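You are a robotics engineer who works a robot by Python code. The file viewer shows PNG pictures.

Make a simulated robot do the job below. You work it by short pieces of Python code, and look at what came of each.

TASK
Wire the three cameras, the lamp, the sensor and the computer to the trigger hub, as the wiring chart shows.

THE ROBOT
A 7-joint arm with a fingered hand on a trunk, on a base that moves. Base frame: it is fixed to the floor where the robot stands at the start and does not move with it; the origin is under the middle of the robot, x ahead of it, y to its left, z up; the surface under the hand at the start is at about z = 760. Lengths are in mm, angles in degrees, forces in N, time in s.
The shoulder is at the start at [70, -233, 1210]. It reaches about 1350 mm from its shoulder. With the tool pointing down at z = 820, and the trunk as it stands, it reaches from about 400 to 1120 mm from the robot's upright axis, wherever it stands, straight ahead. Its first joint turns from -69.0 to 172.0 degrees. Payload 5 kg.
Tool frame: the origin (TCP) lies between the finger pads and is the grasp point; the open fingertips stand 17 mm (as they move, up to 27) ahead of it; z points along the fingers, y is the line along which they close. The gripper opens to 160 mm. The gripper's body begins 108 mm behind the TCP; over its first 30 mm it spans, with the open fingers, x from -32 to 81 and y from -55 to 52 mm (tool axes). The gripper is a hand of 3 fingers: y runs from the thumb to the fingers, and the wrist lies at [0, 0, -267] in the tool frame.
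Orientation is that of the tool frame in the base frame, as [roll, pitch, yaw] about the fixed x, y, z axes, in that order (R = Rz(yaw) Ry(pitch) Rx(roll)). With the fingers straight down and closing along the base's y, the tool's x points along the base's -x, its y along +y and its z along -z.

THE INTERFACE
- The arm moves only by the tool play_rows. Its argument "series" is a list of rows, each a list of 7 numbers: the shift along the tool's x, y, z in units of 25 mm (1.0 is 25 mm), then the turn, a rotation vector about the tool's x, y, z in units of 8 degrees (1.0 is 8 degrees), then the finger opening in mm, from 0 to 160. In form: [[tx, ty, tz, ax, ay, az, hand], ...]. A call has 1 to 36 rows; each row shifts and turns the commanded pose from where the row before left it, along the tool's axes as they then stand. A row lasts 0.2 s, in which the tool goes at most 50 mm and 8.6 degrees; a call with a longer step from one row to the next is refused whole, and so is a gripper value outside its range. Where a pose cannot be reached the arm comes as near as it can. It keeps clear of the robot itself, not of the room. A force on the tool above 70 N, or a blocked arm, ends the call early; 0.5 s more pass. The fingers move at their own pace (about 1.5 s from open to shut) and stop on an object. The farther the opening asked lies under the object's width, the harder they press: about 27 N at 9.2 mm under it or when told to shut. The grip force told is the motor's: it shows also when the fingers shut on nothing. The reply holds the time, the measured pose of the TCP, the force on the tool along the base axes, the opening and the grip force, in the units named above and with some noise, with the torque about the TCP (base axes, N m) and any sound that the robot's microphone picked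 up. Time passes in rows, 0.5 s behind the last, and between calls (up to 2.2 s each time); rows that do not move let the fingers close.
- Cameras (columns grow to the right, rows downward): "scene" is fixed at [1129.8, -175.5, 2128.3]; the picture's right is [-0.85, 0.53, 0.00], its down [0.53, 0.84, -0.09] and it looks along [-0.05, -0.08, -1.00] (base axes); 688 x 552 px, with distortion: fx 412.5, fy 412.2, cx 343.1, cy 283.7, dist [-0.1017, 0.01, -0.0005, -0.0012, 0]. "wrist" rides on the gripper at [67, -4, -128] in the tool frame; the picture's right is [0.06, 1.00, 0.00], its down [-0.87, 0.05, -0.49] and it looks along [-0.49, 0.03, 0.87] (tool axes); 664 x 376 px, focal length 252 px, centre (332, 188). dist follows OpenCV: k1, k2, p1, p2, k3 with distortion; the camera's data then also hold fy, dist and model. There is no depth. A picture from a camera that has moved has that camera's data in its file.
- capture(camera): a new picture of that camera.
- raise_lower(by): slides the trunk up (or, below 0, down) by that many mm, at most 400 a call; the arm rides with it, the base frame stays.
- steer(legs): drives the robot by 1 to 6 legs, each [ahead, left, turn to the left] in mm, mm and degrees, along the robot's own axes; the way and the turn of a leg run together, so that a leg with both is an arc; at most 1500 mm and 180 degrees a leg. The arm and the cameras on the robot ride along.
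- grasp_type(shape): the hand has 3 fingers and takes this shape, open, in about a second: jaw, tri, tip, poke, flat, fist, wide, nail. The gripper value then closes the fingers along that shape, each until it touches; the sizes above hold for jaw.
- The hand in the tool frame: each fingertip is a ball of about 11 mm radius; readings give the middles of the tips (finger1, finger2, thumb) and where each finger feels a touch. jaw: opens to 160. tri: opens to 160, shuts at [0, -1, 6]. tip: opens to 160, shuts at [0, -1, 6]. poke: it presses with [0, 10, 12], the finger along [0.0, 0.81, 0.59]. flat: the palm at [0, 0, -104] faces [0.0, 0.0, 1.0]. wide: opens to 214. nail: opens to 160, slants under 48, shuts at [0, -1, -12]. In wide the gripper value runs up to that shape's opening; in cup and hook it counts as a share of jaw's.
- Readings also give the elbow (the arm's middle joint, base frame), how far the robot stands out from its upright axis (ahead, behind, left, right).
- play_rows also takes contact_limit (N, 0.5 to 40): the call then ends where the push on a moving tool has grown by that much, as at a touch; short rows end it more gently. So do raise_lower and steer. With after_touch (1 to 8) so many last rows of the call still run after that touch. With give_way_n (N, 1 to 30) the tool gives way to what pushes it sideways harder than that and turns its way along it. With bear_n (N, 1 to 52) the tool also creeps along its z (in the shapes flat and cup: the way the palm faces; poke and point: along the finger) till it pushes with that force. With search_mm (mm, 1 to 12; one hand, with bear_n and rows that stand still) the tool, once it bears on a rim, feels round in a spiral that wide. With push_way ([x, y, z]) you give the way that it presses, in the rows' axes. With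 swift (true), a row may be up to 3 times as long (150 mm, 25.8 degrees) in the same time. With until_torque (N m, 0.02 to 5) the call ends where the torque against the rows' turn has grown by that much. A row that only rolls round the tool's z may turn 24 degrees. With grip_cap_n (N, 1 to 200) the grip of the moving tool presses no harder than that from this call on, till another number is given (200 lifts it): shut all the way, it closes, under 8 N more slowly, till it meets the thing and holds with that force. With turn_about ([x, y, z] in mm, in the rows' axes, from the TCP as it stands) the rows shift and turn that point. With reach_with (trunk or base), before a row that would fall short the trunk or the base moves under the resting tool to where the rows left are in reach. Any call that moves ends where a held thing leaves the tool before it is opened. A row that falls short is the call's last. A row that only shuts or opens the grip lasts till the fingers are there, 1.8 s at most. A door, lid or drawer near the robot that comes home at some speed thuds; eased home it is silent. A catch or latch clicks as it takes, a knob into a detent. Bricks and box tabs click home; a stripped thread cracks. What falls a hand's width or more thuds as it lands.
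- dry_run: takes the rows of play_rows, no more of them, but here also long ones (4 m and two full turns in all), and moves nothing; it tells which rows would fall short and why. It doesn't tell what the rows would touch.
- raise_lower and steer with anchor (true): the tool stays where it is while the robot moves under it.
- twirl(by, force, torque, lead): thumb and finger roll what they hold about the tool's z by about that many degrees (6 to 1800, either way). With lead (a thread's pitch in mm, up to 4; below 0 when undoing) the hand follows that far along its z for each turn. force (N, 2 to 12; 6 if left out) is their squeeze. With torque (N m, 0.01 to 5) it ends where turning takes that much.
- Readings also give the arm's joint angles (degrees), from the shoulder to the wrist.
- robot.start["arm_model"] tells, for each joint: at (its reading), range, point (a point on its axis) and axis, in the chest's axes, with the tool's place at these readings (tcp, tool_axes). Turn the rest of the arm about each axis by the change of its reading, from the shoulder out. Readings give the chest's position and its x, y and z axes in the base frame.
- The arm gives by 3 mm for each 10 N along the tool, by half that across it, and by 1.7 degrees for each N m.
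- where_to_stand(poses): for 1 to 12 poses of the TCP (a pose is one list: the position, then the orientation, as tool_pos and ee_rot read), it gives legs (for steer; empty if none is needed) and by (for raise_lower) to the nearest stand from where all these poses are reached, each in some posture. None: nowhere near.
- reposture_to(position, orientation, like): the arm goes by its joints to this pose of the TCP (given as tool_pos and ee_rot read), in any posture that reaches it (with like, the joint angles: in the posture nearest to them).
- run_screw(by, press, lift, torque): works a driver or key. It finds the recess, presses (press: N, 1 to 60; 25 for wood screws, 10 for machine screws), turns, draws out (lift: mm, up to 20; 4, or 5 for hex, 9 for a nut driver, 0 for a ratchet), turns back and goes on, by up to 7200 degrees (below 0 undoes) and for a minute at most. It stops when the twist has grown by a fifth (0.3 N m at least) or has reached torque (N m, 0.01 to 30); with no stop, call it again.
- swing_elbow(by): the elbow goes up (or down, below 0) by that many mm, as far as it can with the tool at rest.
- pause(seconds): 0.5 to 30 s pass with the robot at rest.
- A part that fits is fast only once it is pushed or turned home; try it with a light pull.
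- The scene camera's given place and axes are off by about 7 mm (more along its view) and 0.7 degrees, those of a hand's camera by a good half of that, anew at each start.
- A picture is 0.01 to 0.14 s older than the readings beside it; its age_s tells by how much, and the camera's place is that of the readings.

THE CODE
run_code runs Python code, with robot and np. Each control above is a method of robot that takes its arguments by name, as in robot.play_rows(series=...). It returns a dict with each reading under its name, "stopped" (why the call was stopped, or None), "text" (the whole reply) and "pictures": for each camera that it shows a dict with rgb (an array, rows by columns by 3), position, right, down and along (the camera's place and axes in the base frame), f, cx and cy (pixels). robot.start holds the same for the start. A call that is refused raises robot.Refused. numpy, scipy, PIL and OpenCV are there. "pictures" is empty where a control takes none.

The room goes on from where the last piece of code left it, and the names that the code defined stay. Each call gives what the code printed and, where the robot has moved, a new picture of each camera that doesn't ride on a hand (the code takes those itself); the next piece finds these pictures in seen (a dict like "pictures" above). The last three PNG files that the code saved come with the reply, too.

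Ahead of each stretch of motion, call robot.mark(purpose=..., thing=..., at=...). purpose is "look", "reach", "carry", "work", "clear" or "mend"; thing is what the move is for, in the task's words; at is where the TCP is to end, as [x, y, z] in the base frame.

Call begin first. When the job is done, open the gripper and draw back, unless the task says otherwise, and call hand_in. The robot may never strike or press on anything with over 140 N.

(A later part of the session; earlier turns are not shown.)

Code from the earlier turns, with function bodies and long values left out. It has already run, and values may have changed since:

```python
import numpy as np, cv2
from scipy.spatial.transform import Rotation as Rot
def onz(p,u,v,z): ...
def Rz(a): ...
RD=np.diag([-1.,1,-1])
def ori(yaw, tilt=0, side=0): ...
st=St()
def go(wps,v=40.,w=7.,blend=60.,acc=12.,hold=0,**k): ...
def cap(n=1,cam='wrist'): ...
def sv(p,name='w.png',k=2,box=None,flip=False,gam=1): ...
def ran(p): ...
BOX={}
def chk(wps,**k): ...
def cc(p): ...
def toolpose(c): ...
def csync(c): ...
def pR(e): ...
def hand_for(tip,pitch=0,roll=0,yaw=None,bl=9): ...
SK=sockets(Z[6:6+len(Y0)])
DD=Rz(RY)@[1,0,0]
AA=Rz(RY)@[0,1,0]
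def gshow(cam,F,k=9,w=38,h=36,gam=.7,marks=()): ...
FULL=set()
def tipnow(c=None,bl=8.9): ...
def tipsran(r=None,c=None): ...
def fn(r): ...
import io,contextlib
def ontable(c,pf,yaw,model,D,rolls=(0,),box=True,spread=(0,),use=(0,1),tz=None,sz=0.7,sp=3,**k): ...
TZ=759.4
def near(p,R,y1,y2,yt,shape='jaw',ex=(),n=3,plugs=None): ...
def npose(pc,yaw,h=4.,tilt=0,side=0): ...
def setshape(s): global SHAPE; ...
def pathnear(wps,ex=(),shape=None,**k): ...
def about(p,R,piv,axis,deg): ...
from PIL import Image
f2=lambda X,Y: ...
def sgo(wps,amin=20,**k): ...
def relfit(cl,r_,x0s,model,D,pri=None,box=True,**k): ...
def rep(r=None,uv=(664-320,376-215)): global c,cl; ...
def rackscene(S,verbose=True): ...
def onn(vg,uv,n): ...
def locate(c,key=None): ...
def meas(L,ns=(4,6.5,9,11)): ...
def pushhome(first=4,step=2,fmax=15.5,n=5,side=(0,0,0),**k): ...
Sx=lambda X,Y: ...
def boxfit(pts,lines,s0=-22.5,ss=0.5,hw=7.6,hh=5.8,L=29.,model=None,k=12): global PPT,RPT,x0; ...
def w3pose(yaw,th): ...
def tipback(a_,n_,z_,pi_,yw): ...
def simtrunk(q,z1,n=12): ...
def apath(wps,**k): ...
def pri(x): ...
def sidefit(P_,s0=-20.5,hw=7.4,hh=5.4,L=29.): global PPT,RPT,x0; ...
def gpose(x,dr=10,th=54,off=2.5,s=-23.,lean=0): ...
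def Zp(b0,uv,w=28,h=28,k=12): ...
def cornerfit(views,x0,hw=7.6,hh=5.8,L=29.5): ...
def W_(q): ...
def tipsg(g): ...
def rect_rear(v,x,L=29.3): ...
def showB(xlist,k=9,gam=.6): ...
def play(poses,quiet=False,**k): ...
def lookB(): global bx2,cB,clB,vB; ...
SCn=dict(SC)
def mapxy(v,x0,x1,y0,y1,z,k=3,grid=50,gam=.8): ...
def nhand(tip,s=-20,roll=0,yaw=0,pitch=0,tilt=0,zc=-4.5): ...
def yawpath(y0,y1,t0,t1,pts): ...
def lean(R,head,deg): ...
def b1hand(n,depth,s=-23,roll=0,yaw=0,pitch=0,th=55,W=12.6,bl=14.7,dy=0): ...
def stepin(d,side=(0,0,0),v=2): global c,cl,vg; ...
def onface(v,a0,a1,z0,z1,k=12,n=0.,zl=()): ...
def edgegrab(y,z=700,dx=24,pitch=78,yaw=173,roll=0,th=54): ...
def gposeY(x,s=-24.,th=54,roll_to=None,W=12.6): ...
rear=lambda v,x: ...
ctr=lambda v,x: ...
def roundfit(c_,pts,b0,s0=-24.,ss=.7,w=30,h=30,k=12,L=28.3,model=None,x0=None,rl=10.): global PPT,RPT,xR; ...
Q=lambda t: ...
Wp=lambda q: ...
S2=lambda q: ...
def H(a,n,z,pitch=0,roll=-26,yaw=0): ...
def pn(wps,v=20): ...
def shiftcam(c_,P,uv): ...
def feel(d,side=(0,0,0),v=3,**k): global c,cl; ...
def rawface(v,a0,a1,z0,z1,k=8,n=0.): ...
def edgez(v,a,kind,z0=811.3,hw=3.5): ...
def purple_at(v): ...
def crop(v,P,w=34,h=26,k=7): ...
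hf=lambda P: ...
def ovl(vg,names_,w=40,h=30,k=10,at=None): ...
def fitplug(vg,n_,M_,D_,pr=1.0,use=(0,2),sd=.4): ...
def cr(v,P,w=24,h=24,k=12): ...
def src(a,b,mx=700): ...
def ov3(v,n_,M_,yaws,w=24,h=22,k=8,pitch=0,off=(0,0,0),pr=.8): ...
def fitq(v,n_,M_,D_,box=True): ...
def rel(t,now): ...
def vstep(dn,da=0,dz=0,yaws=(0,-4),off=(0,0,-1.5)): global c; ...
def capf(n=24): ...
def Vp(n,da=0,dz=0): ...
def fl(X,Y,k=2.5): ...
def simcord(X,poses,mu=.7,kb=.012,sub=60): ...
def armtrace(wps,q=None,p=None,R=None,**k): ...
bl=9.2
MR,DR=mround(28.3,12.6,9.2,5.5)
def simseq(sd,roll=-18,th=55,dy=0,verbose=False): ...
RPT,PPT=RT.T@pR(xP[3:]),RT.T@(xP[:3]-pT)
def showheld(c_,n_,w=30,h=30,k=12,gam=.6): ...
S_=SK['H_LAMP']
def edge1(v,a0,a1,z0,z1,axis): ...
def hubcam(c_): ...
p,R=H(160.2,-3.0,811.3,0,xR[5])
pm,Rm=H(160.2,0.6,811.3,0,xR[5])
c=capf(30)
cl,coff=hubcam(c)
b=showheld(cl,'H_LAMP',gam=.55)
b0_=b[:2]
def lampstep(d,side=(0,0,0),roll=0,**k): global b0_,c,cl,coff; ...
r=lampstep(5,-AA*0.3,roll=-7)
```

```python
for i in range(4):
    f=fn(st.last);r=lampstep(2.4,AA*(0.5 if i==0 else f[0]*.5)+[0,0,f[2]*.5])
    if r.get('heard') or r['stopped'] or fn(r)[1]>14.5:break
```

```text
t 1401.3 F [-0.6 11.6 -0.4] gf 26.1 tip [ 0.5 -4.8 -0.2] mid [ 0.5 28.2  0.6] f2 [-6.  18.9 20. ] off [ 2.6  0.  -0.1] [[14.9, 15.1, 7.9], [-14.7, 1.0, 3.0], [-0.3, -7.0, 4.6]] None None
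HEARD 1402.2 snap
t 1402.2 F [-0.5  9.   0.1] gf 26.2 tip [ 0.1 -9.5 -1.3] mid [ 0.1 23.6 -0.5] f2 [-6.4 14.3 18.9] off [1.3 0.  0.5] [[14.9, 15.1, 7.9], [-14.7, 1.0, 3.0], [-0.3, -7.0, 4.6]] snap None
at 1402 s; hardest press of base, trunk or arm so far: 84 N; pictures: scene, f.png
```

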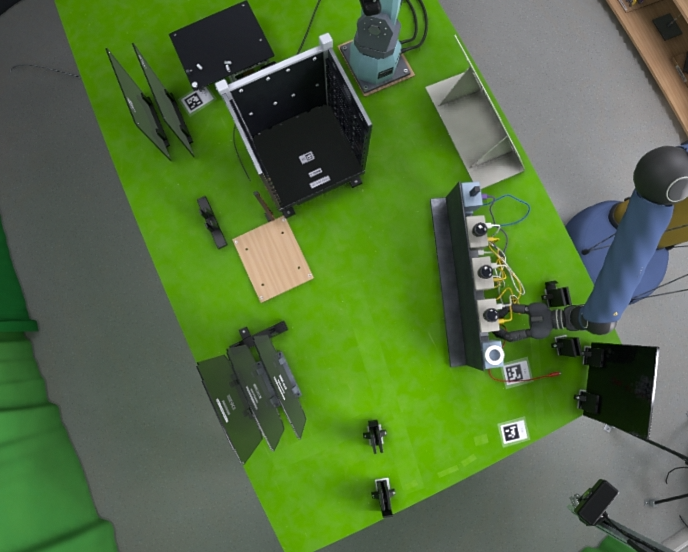

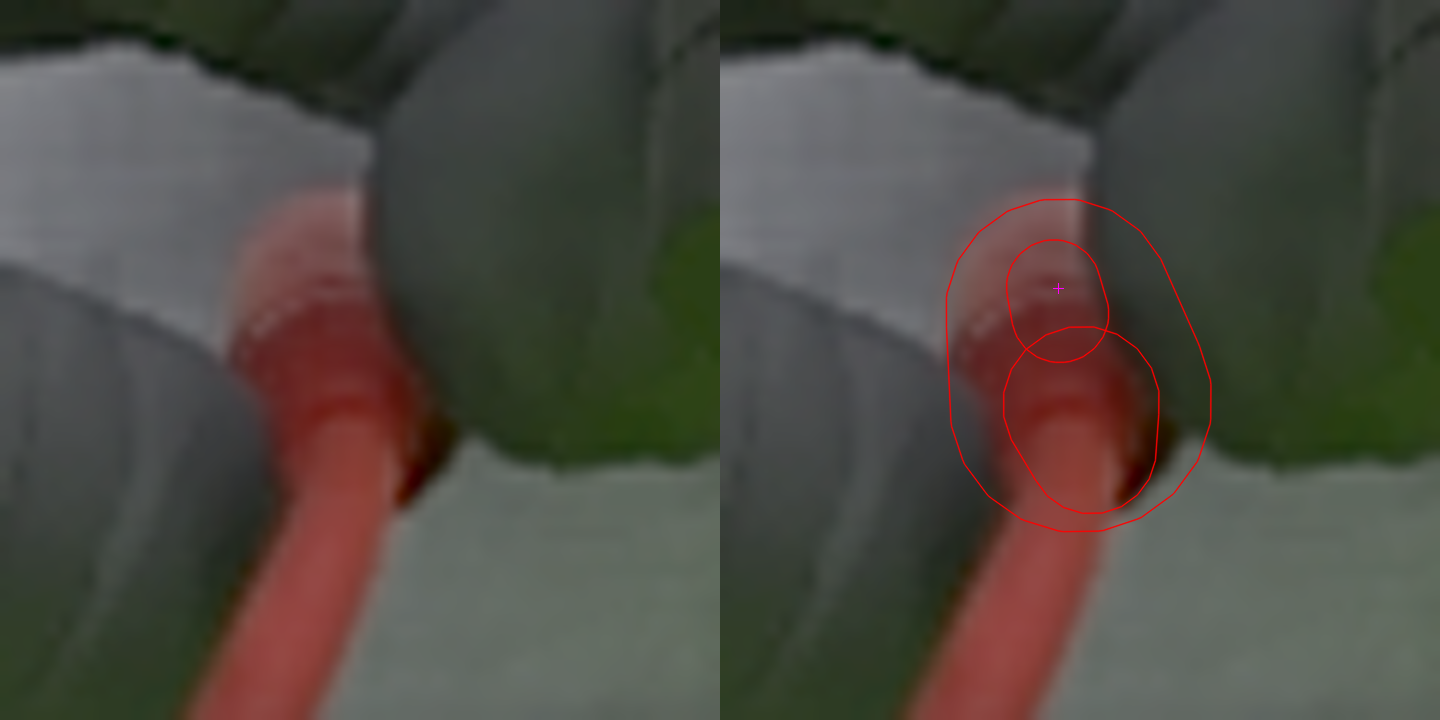

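```python
FULL.add('H_LAMP')
r=lampstep(-(fn(st.last)[1]+4.5)/1.7)
s=cap(12,'scene');SCn['rgb']=s['rgb'];Image.fromarray(mapxy(SCn,480,900,100,500,765,k=2.6)).save('o.png')
```

```text
t 1403.7 F [ 0.5 -4.5 -0.2] gf 26.0 tip [-0.4 -7.6 -0.9] mid [-0.1 25.5 -0.3] f2 [-6.8 16.3 19. ] off [ 0.7 -0.   1.3] [[14.9, 15.5, 7.7], [-14.7, 1.0, 3.0], [-0.3, -7.0, 4.6]] None None
at 1404 s; hardest press of base, trunk or arm so far: 84 N; pictures: scene, f.png, o.png
```

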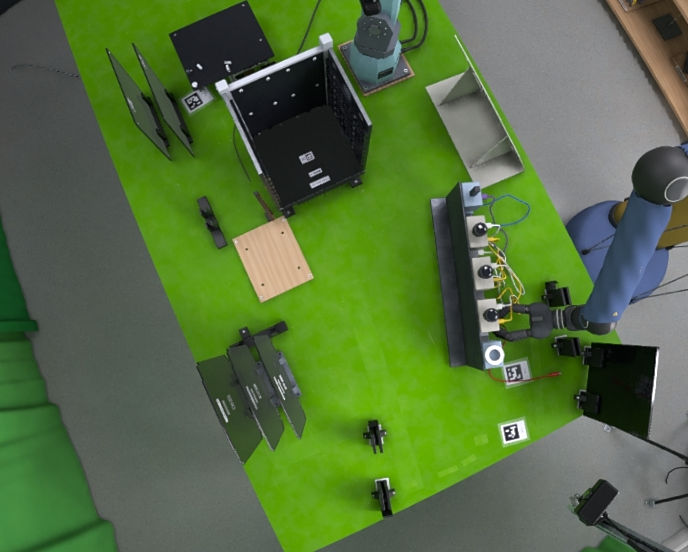

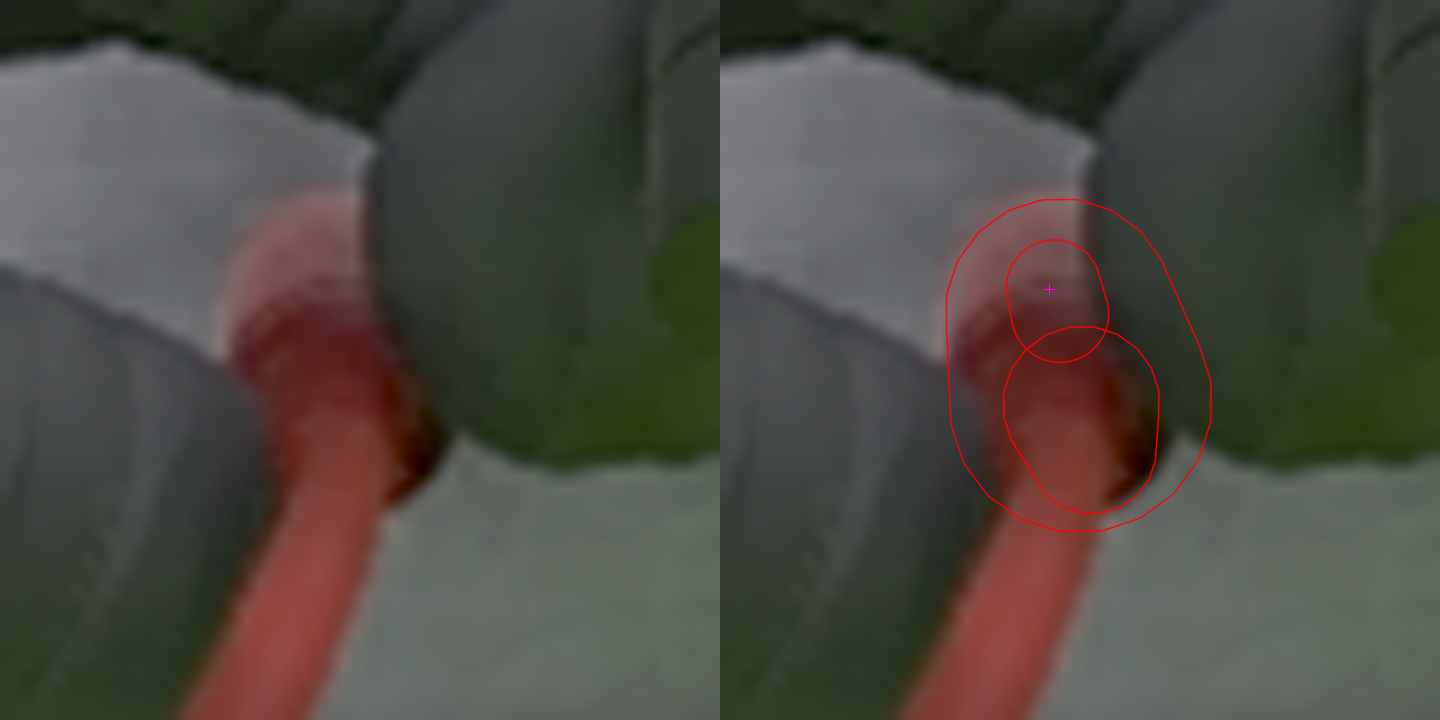

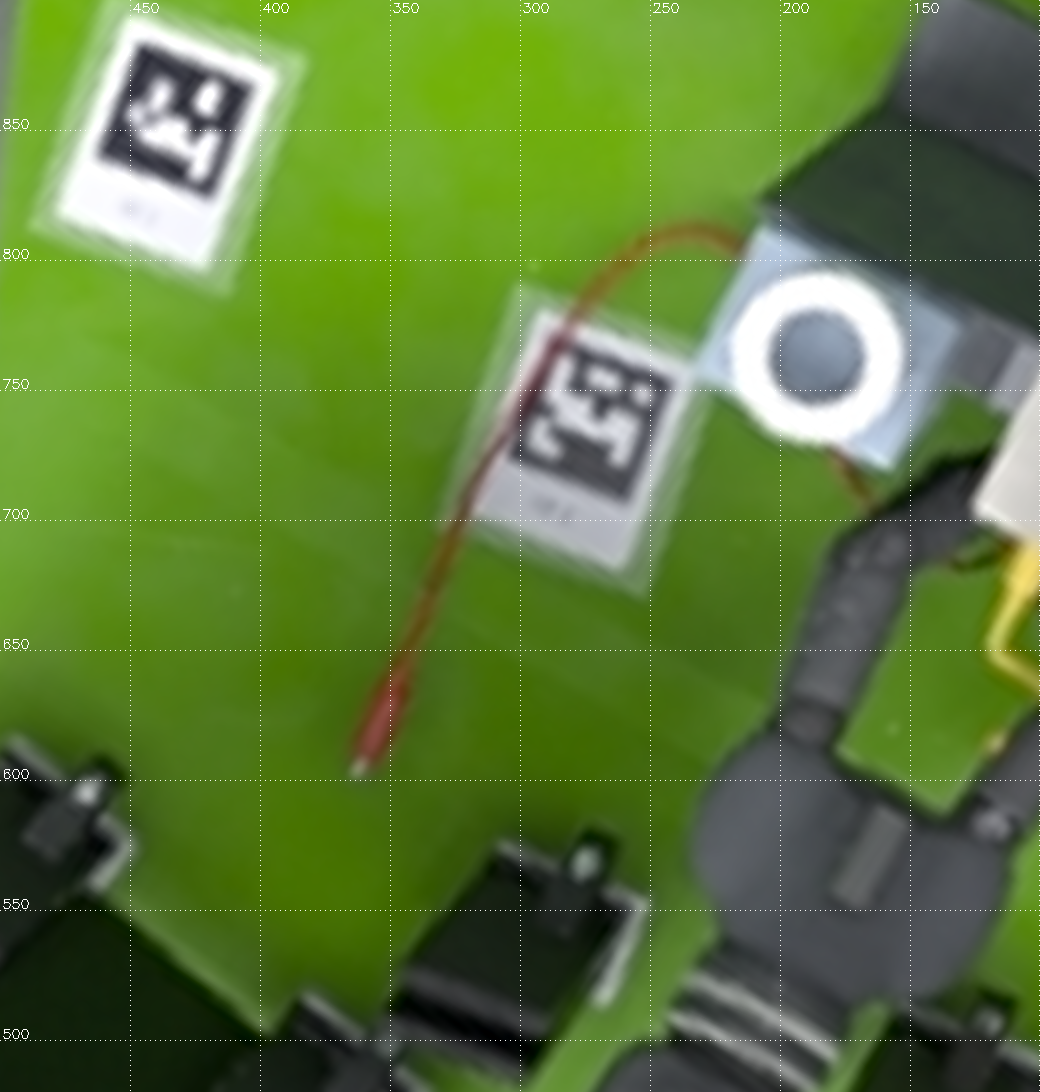

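```python
csync_p,csync_R=toolpose(cl);offL=csync_p-st.p;print(ran(csync_p)-ran(st.p))
p0=st.p+DD*2.6+st.R@[0,4.0,0]
print(near(csync_p+DD*.6+st.R@[0,4,0],st.R,*tipsg(9)[:,1],shape='jaw',n=4))
x2=np.r_[609,359,766.5,157,0,0];pc2=x2[:3]+Rz(157)@[-24,0.8,0]
pg2,Rg2=npose(pc2,157,h=0);print(near(pg2,Rg2,25,25,-28,shape='nail',n=4))
ph2,Rh2=npose(pc2,150,h=45)
pS,RS_=np.array([690,265,965.]),lean(ori(5),-20,28)
print(near(pS,RS_,91,91,-92,shape='jaw',n=3))
w1=[(p0-DD*14+[0,0,2],st.R,11),(*H(178,22,830,7,-20),14),(*H(222,32,890,10,-15),20),(pS,RS_,30)]
w2=[(np.array([670,325,930.]),lean(ori(85),10,10),30),(ph2+[8,0,45],ori(140),30),(ph2,Rh2,30)]
print(pn(w1,v=12),apath(w1+w2));chk(w1+w2)
```

```text
[-0.4  -2.81 -0.67]
[(-0.3, 'H_LAMP', 'th0.0'), (0.4, 'hub', 'f2nail'), (2.1, 'H_T1', 'th0.5'), (23.2, 'plate', 'f1nail')]
[(-10.3, 'holder2', 'f21.75'), (0.7, 'table', 'th0.0'), (83.0, 'panel', 'wrist'), (138.2, 'holder1', 'f22.0')]
[(80.8, 'tops', 'thnail'), (86.3, 'lens240', 'thnail'), (98.5, 'A_TRIG', 'thnail')]
[('H_LAMP', (3.9, 'th0.0')), ('H_T1', (7.2, 'th0.25')), ('hub', (14.2, 'f2nail')), ('plate', (29.3, 'f1nail')), ('tops', (31.5, 'f20.0')), ('A_TRIG', (34.4, 'th0.75'))] ((55, 'holder2'), 10, array([  87.,   33., -137.,   75.,  -42.,    9.,  -74.]), array([ 453.,   97., 1481.]))
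34 clear (29, 'holder1') | every row is in reach
at 1404 s; hardest press of base, trunk or arm so far: 84 N; pictures: scene
```

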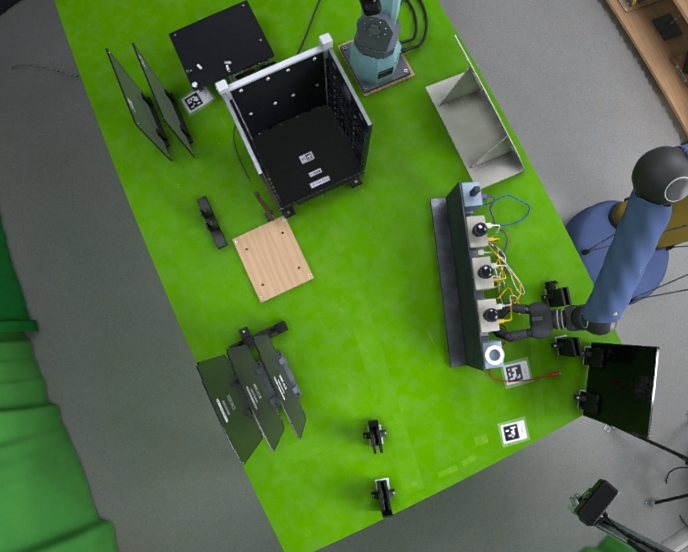

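```python
robot.mark(purpose='clear',thing='red plug in HUB LAMP',at=pS.round().tolist())
p0=st.p+DD*2.4+st.R@[0,3.2,0]
r=play([(st.p+DD*2.4,st.R,0),(p0,st.R,11),(p0,st.R,11)],quiet=True);print(fn(r),r.get('touch'),r['fingertips'])
w1=[(p0-DD*16+[0,0,2],st.R,12),(*H(178,22,830,7,-20),14),(*H(222,32,890,10,-15),20),(pS,RS_,30)]
r=sgo(w1,amin=40,v=22,w=7,blend=20,acc=5);CL2=capf(8);sv(CL2,'a.png',2,flip=True)
robot.mark(purpose='reach',thing='red lead, second plug',at=pg2.round().tolist())
r=setshape('nail')
ph2,Rh2=npose(pc2+[22,0,0],172,h=125)
w2=[(np.array([675,325,935.]),lean(ori(95),10,10),60),(ph2,Rh2,30)];print(pathnear(w2))
r=sgo(w2,amin=45,v=30,w=8,blend=40,acc=8,hold=2);print(r['joint angles'],r['elbow'])
c=capf(24);CR4=c;sv(c,'w.png',2,flip=True)
```

```text
[0.4  0.76 1.2 ] None [[15.2, 15.6, 6.4], [-14.3, 16.4, 6.3], [0.7, -18.4, 4.8]]
16 clear (29, 'holder1') | every row is in reach
arm ((54, 'holder2'), 19, array([  87.,   49., -114.,   94.,  -65.,  -31.,   68.]), array([ 430.,  -49., 1494.]))
t 1408.9 pos [689.6, 264.8, 965.3] rot [-167.5, 25.3, -172.5] F [-0.2, 1.1, 0.4] M [0.01, 0.01, 0.03] w 29.0 gf 0.1 stop None
[('holder2', (35.5, 'f21.0')), ('tops', (75.0, 'thnail')), ('lens240', (81.9, 'th0.0')), ('panel', (98.1, 'th2.0'))]
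24 clear (100, 'panel') | every row is in reach
arm ((117, 'panel'), 5, array([  96.,   33., -142.,   79.,  -42.,   13.,  -94.]), array([ 455.,   94., 1549.]))
t 1415.1 pos [653.2, 349.1, 884.5] rot [-179.8, 0.1, -8.1] F [-0.5, -0.2, -0.2] M [0.0, 0.04, -0.03] w 29.5 gf 0.0 stop None
[88.0, 38.2, -124.4, 77.2, -54.5, 5.6, -102.4] [456.7, 48.0, 1489.1]
at 1415 s; hardest press of base, trunk or arm so far: 84 N; pictures: scene, a.png, w.png
```

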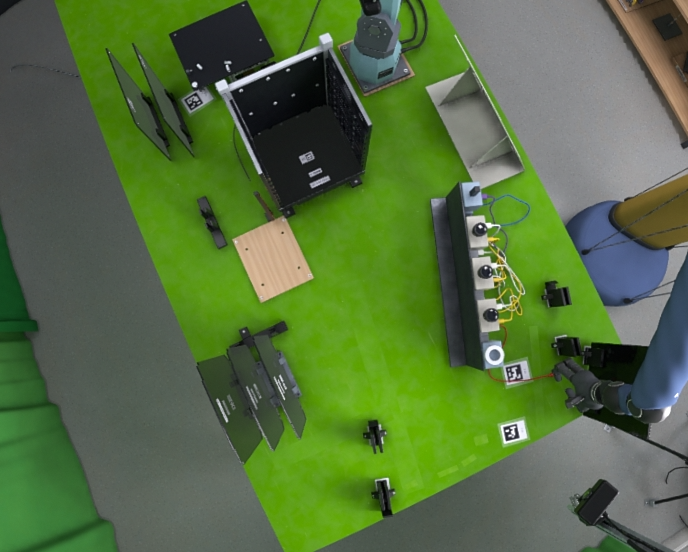

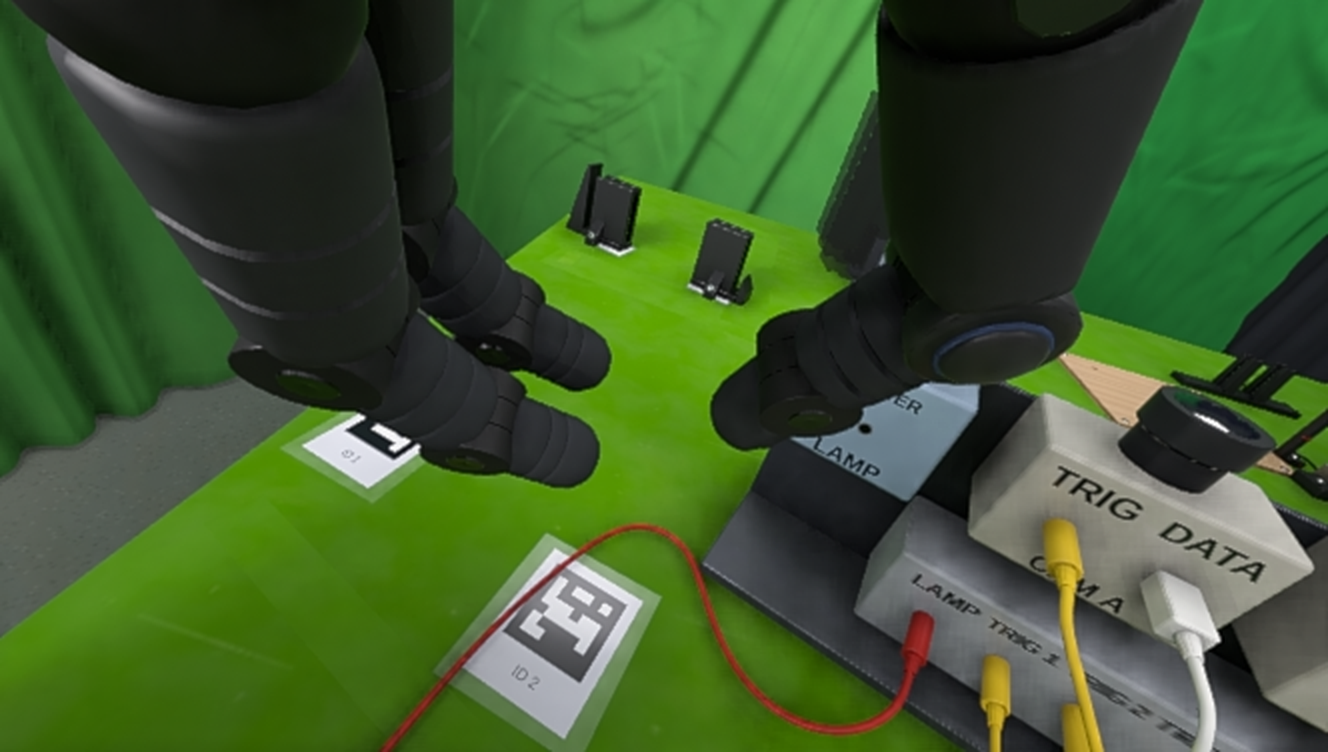

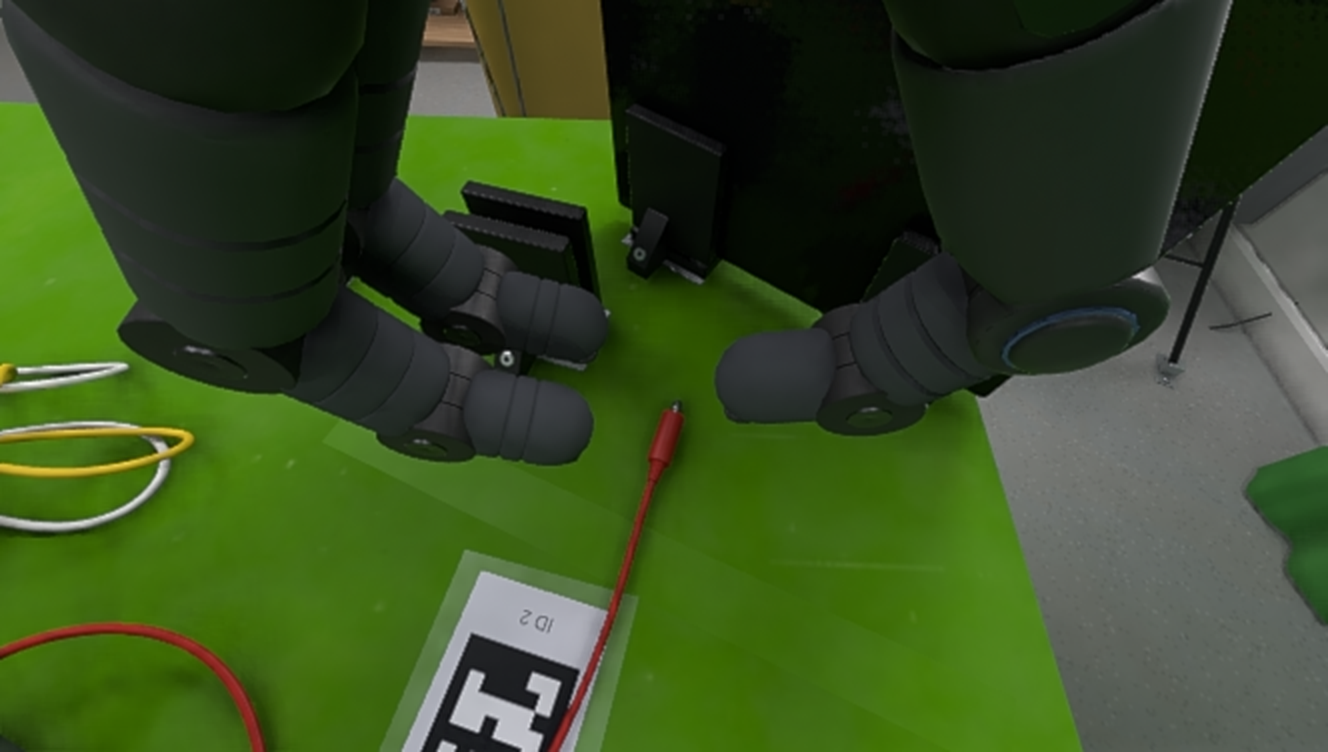

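```python
keep=(st.p.copy(),st.R.copy());vg=cc(CR4)
pf=onz(vg,*f2(673,413),TZ+7);print(pf)
F=ontable(CR4,pf,157,MR,DR,box=False,spread=(-2,0,2),tz=760.2,sz=.3,sp=1);xg=F['x'].copy();print(st.p-keep[0]);st.p,st.R=keep
print('base corner',onz(vg,*f2(586,369),TZ+2),onz(vg,*f2(609,314),TZ+2),'knob',onz(vg,*f2(506,358),TZ+20))
for z in (850,863,876): print(z,[onz(vg,*f2(*u),z).round().tolist() for u in ((568,248),(443,222),(585,218),(467,192))])
s=cap(16,'scene');SCn['rgb']=s['rgb'];sv(s,'s.png',14,box=(540,325,610,375),gam=.7)
```

```text
[602.79 359.57 766.4 ]
sc 42 [603.94 359.84 766.42 158.32   0.38  -0.  ] sd [0.22 0.13 0.3  0.45 0.96 0.01] ran [346.56 253.26 766.42]
[ 0.46 -1.07  1.58]
base corner [568.49 312.11 761.4 ] [530.08 326.54 761.4 ] knob [568.86 270.91 779.4 ]
850 [[559.0, 315.0, 850.0], [539.0, 259.0, 850.0], [541.0, 323.0, 850.0], [520.0, 268.0, 850.0]]
863 [[572.0, 318.0, 863.0], [553.0, 266.0, 863.0], [555.0, 324.0, 863.0], [536.0, 274.0, 863.0]]
876 [[584.0, 320.0, 876.0], [568.0, 272.0, 876.0], [569.0, 326.0, 876.0], [552.0, 280.0, 876.0]]
at 1415 s; hardest press of base, trunk or arm so far: 84 N; pictures: f.png, s.png
```

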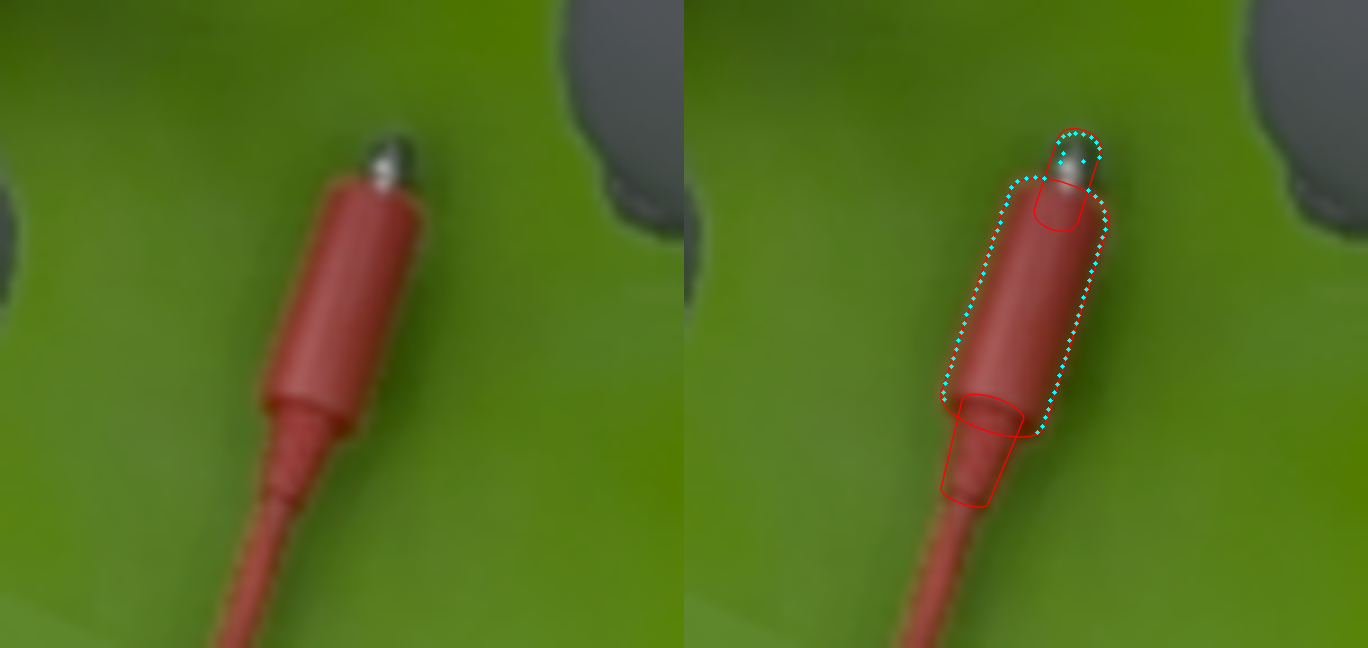

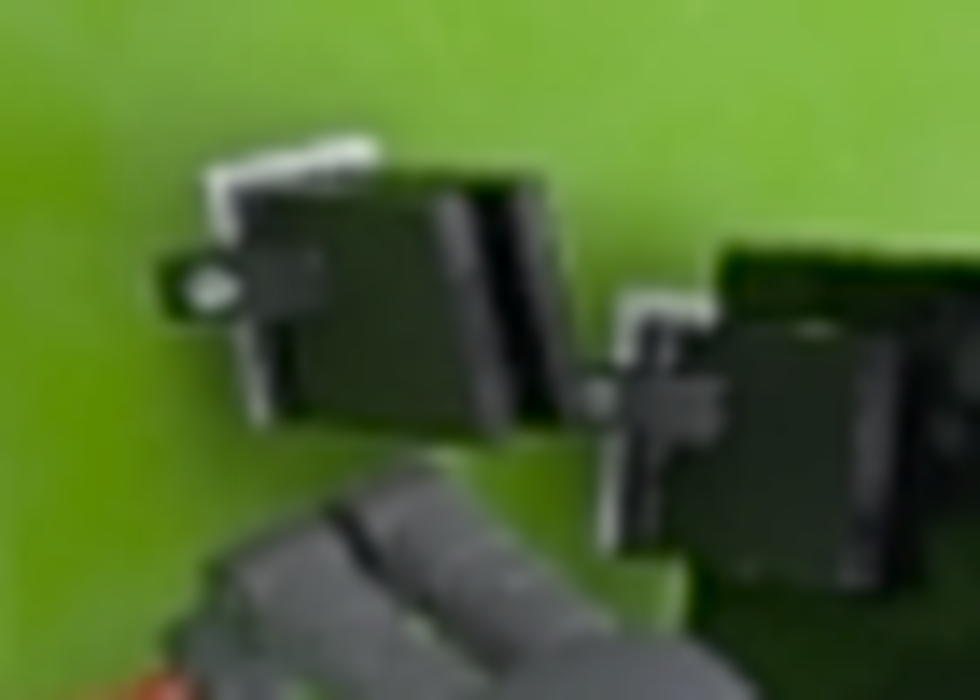

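```python
BOX['holder2']=(np.array([539.,293,807]),np.array([17.,33,48]),Rz(-20));BOX['knob2']=(np.array([568.,271,775]),np.array([14.,9,18]),Rz(-20))
s0=-23.5;pc2=xg[:3]+Rz(xg[3])@[s0,0.8,0]
pg2,Rg2=npose(pc2,xg[3]+4,h=1.2);pg2[:2]-=[0.3,-0.6];print(near(pg2,Rg2,22,22,-25,shape='nail',n=4))
wps=[(pg2+[8,1,50],Rz(4)@Rg2,27),(pg2+[0,0,12],Rg2,24),(pg2+[0,0,3],Rg2,24),(pg2,Rg2,24)];print(pathnear(wps))
r=sgo(wps,amin=40,v=22,w=5,blend=10,acc=4,hold=3);print('down',fn(r),r['tool_pos'],r['fingertips'],r.get('touch'))
c=capf(16);sv(c,'w.png',2,flip=True);keep=(st.p.copy(),st.R.copy())
F=ontable(c,xg[:3],xg[3],MR,DR,box=False,spread=(0,),tz=760.2,sz=1.,sp=1);x=F['x'];pT,RT=toolpose(c);print(pT,RT.T@(x[:3]+pR(x[3:])@[s0,0,0]-pT),RT.T@pR(x[3:])[:,0]);st.p,st.R=keep
```

```text
[(1.9, 'table', 'th0.0'), (14.5, 'knob2', 'f21.5'), (18.8, 'holder2', 'f22.75'), (77.4, 'panel', 'wrist')]
[('table', (1.9, 'th0.0')), ('knob2', (14.2, 'f21.5')), ('holder2', (18.8, 'f22.75')), ('panel', (92.0, 'palm'))]
11 clear (30, 'holder2') | every row is in reach
arm ((72, 'panel'), 23, array([  78.,   35., -123.,   70.,  -49.,    3.,  -95.]), array([ 441.,   76., 1409.]))
t 1418.0 pos [624.6, 351.2, 760.1] rot [-179.8, 0.1, -17.5] F [-0.6, -0.5, 0.3] M [-0.01, 0.02, -0.01] w 24.4 gf 0.1 stop None
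down [ 0.06  0.11 -0.06] [624.6, 351.2, 760.1] [[14.8, 23.1, -12.9], [-15.3, 22.6, -11.6], [0.0, -24.1, -12.8]] None
sc 72 [604.6  359.85 766.81 158.36   2.11  -0.  ] sd [0.25 0.09 0.35 0.17 0.61 0.01] ran [346.87 252.67 766.81]
[623.24 351.26 758.96] [ 3.06 -0.91 -8.71] [-1.   -0.07  0.04]
at 1418 s; hardest press of base, trunk or arm so far: 84 N; pictures: scene, w.png, f.png
```

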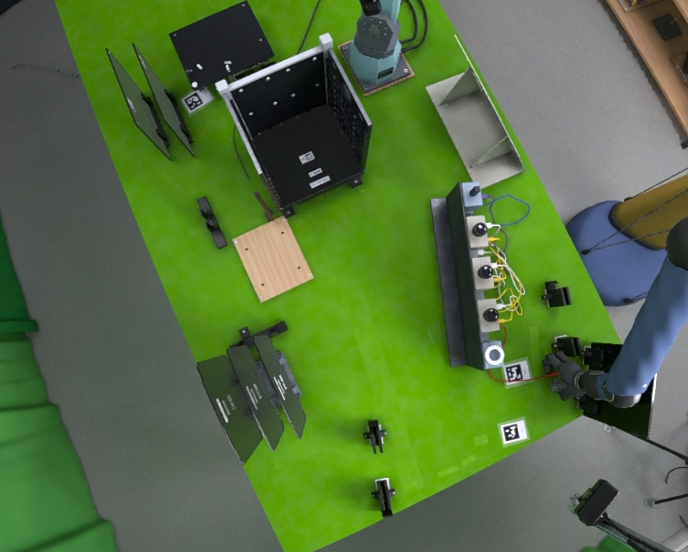

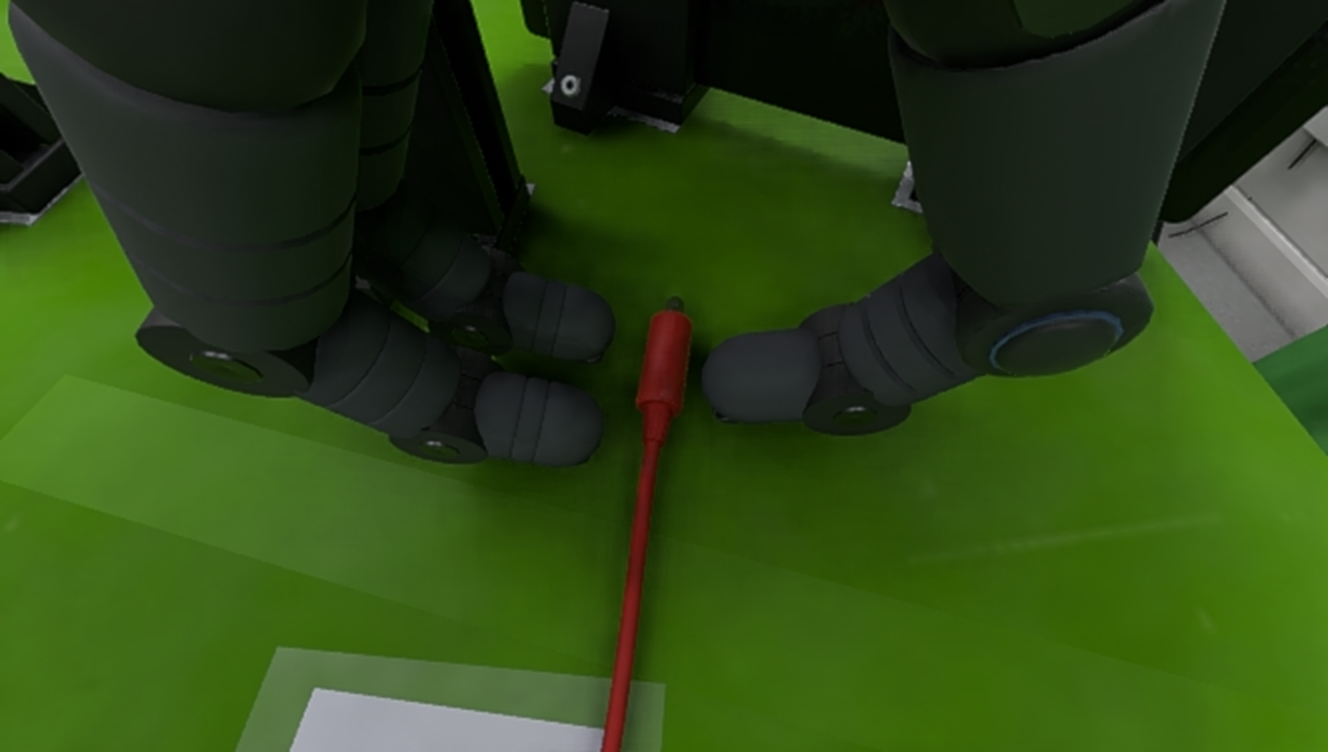

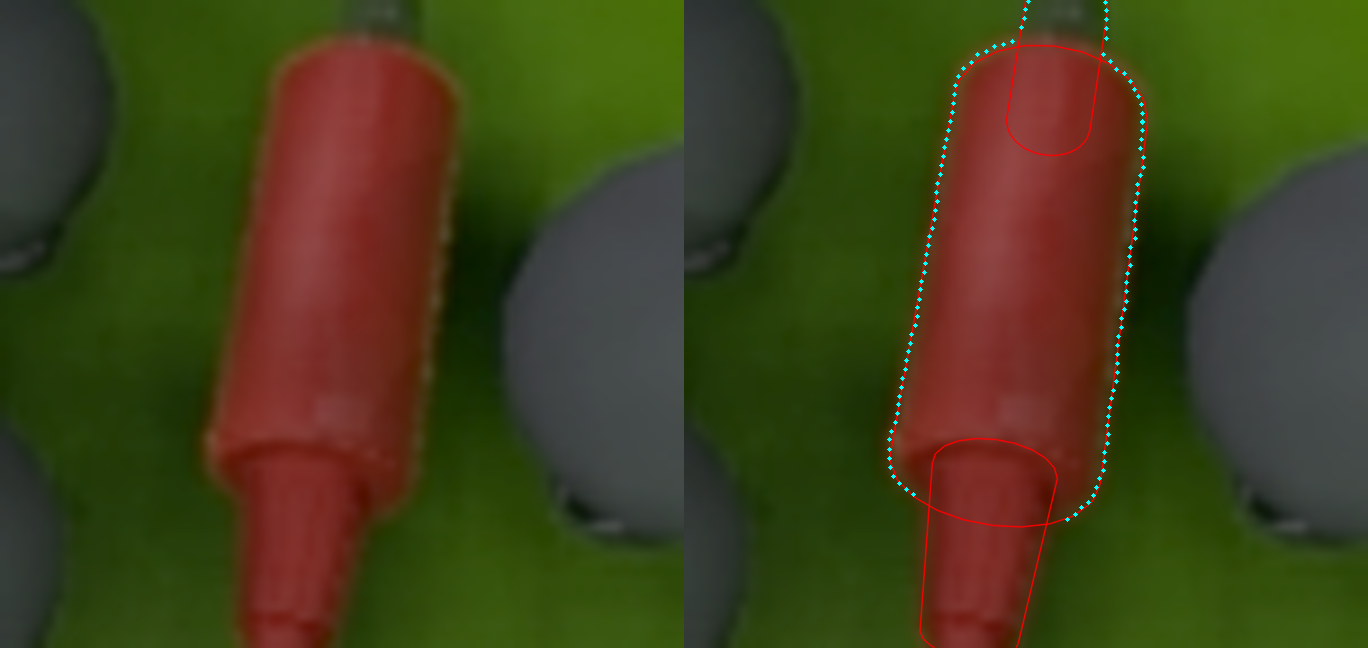

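```python
R1=Rz(-3)@st.R;p1=st.p+st.R@[2.4,-0.2,-1.8]
r=play([(p1,R1,18),(p1,R1,16),(p1,R1,0.),(p1,R1,0.)],grip_cap_n=10,quiet=True);print('shut',fn(r),r['tool_pos'],r['finger_force'],r['fingertips'],r.get('touch'))
S_=SK['POWER']
robot.mark(purpose='carry',thing='red lead, second plug, to LAMP POWER',at=nhand(S_+DD*6,-23.5,-13)[0].round().tolist())
if r['finger_force']>6:
    r=go([(st.p+[6,-1,30],None,None)],v=8,acc=4,hold=1,quiet=True);print(fn(r),r['finger_force'],r['fingertips'],r.get('touch'))
c=capf(24);sv(c,'w.png',2,flip=True);pT,RT=toolpose(c)
PPT=np.array([-23,-0.5,-4.]);RPT=RD.T.copy();x0=np.r_[pT+RT@PPT,Rot.from_matrix(RT@RPT).as_euler('ZYX',degrees=True)[0],0,0]
F=relfit(c,r,[x0,x0+[0,0,0,5,0,0],x0+[0,0,0,-5,0,0],x0+[0,0,0,0,-6,0]],MR,DR,pri=lambda x:[x[5]/.01,x[4]/5],box=False)
x=F['x'];print(RT.T@(x[:3]-pT),RT.T@pR(x[3:])[:,0]);Image.fromarray(gshow(cc(c),F,w=30,h=44)).save('f.png')
```

```text
shut [-0.04 -0.05  0.97] [626.6, 351.3, 762.1] 9.2 [[14.5, 9.9, -12.4], [-15.1, 11.9, -11.5], [-0.6, -14.7, -12.9]] [[12.1, 2.3, -4.8], [-12.8, 5.1, -5.6], [-3.7, -6.3, -4.2]]
[0.4  0.09 0.1 ] 9.7 [[14.5, 9.9, -12.4], [-15.1, 11.9, -11.5], [-0.6, -14.7, -12.9]] [[11.1, 1.8, -3.7], [-11.7, 5.1, -5.0], [-3.8, -5.9, -3.7]]
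sc 23 [348.39 250.07 792.78] [183.95   0.86  -0.  ] [0.97 0.37 1.48 0.39 4.36 0.01] balls [[-42.8, 9.3, 10.5], [-13.3, 12.3, 10.1], [-26.9, -14.8, 11.3]]
[-27.76  -0.85  -1.09] [-1.   -0.04  0.02]
at 1425 s; hardest press of base, trunk or arm so far: 84 N; pictures: scene, w.png, f.png
```

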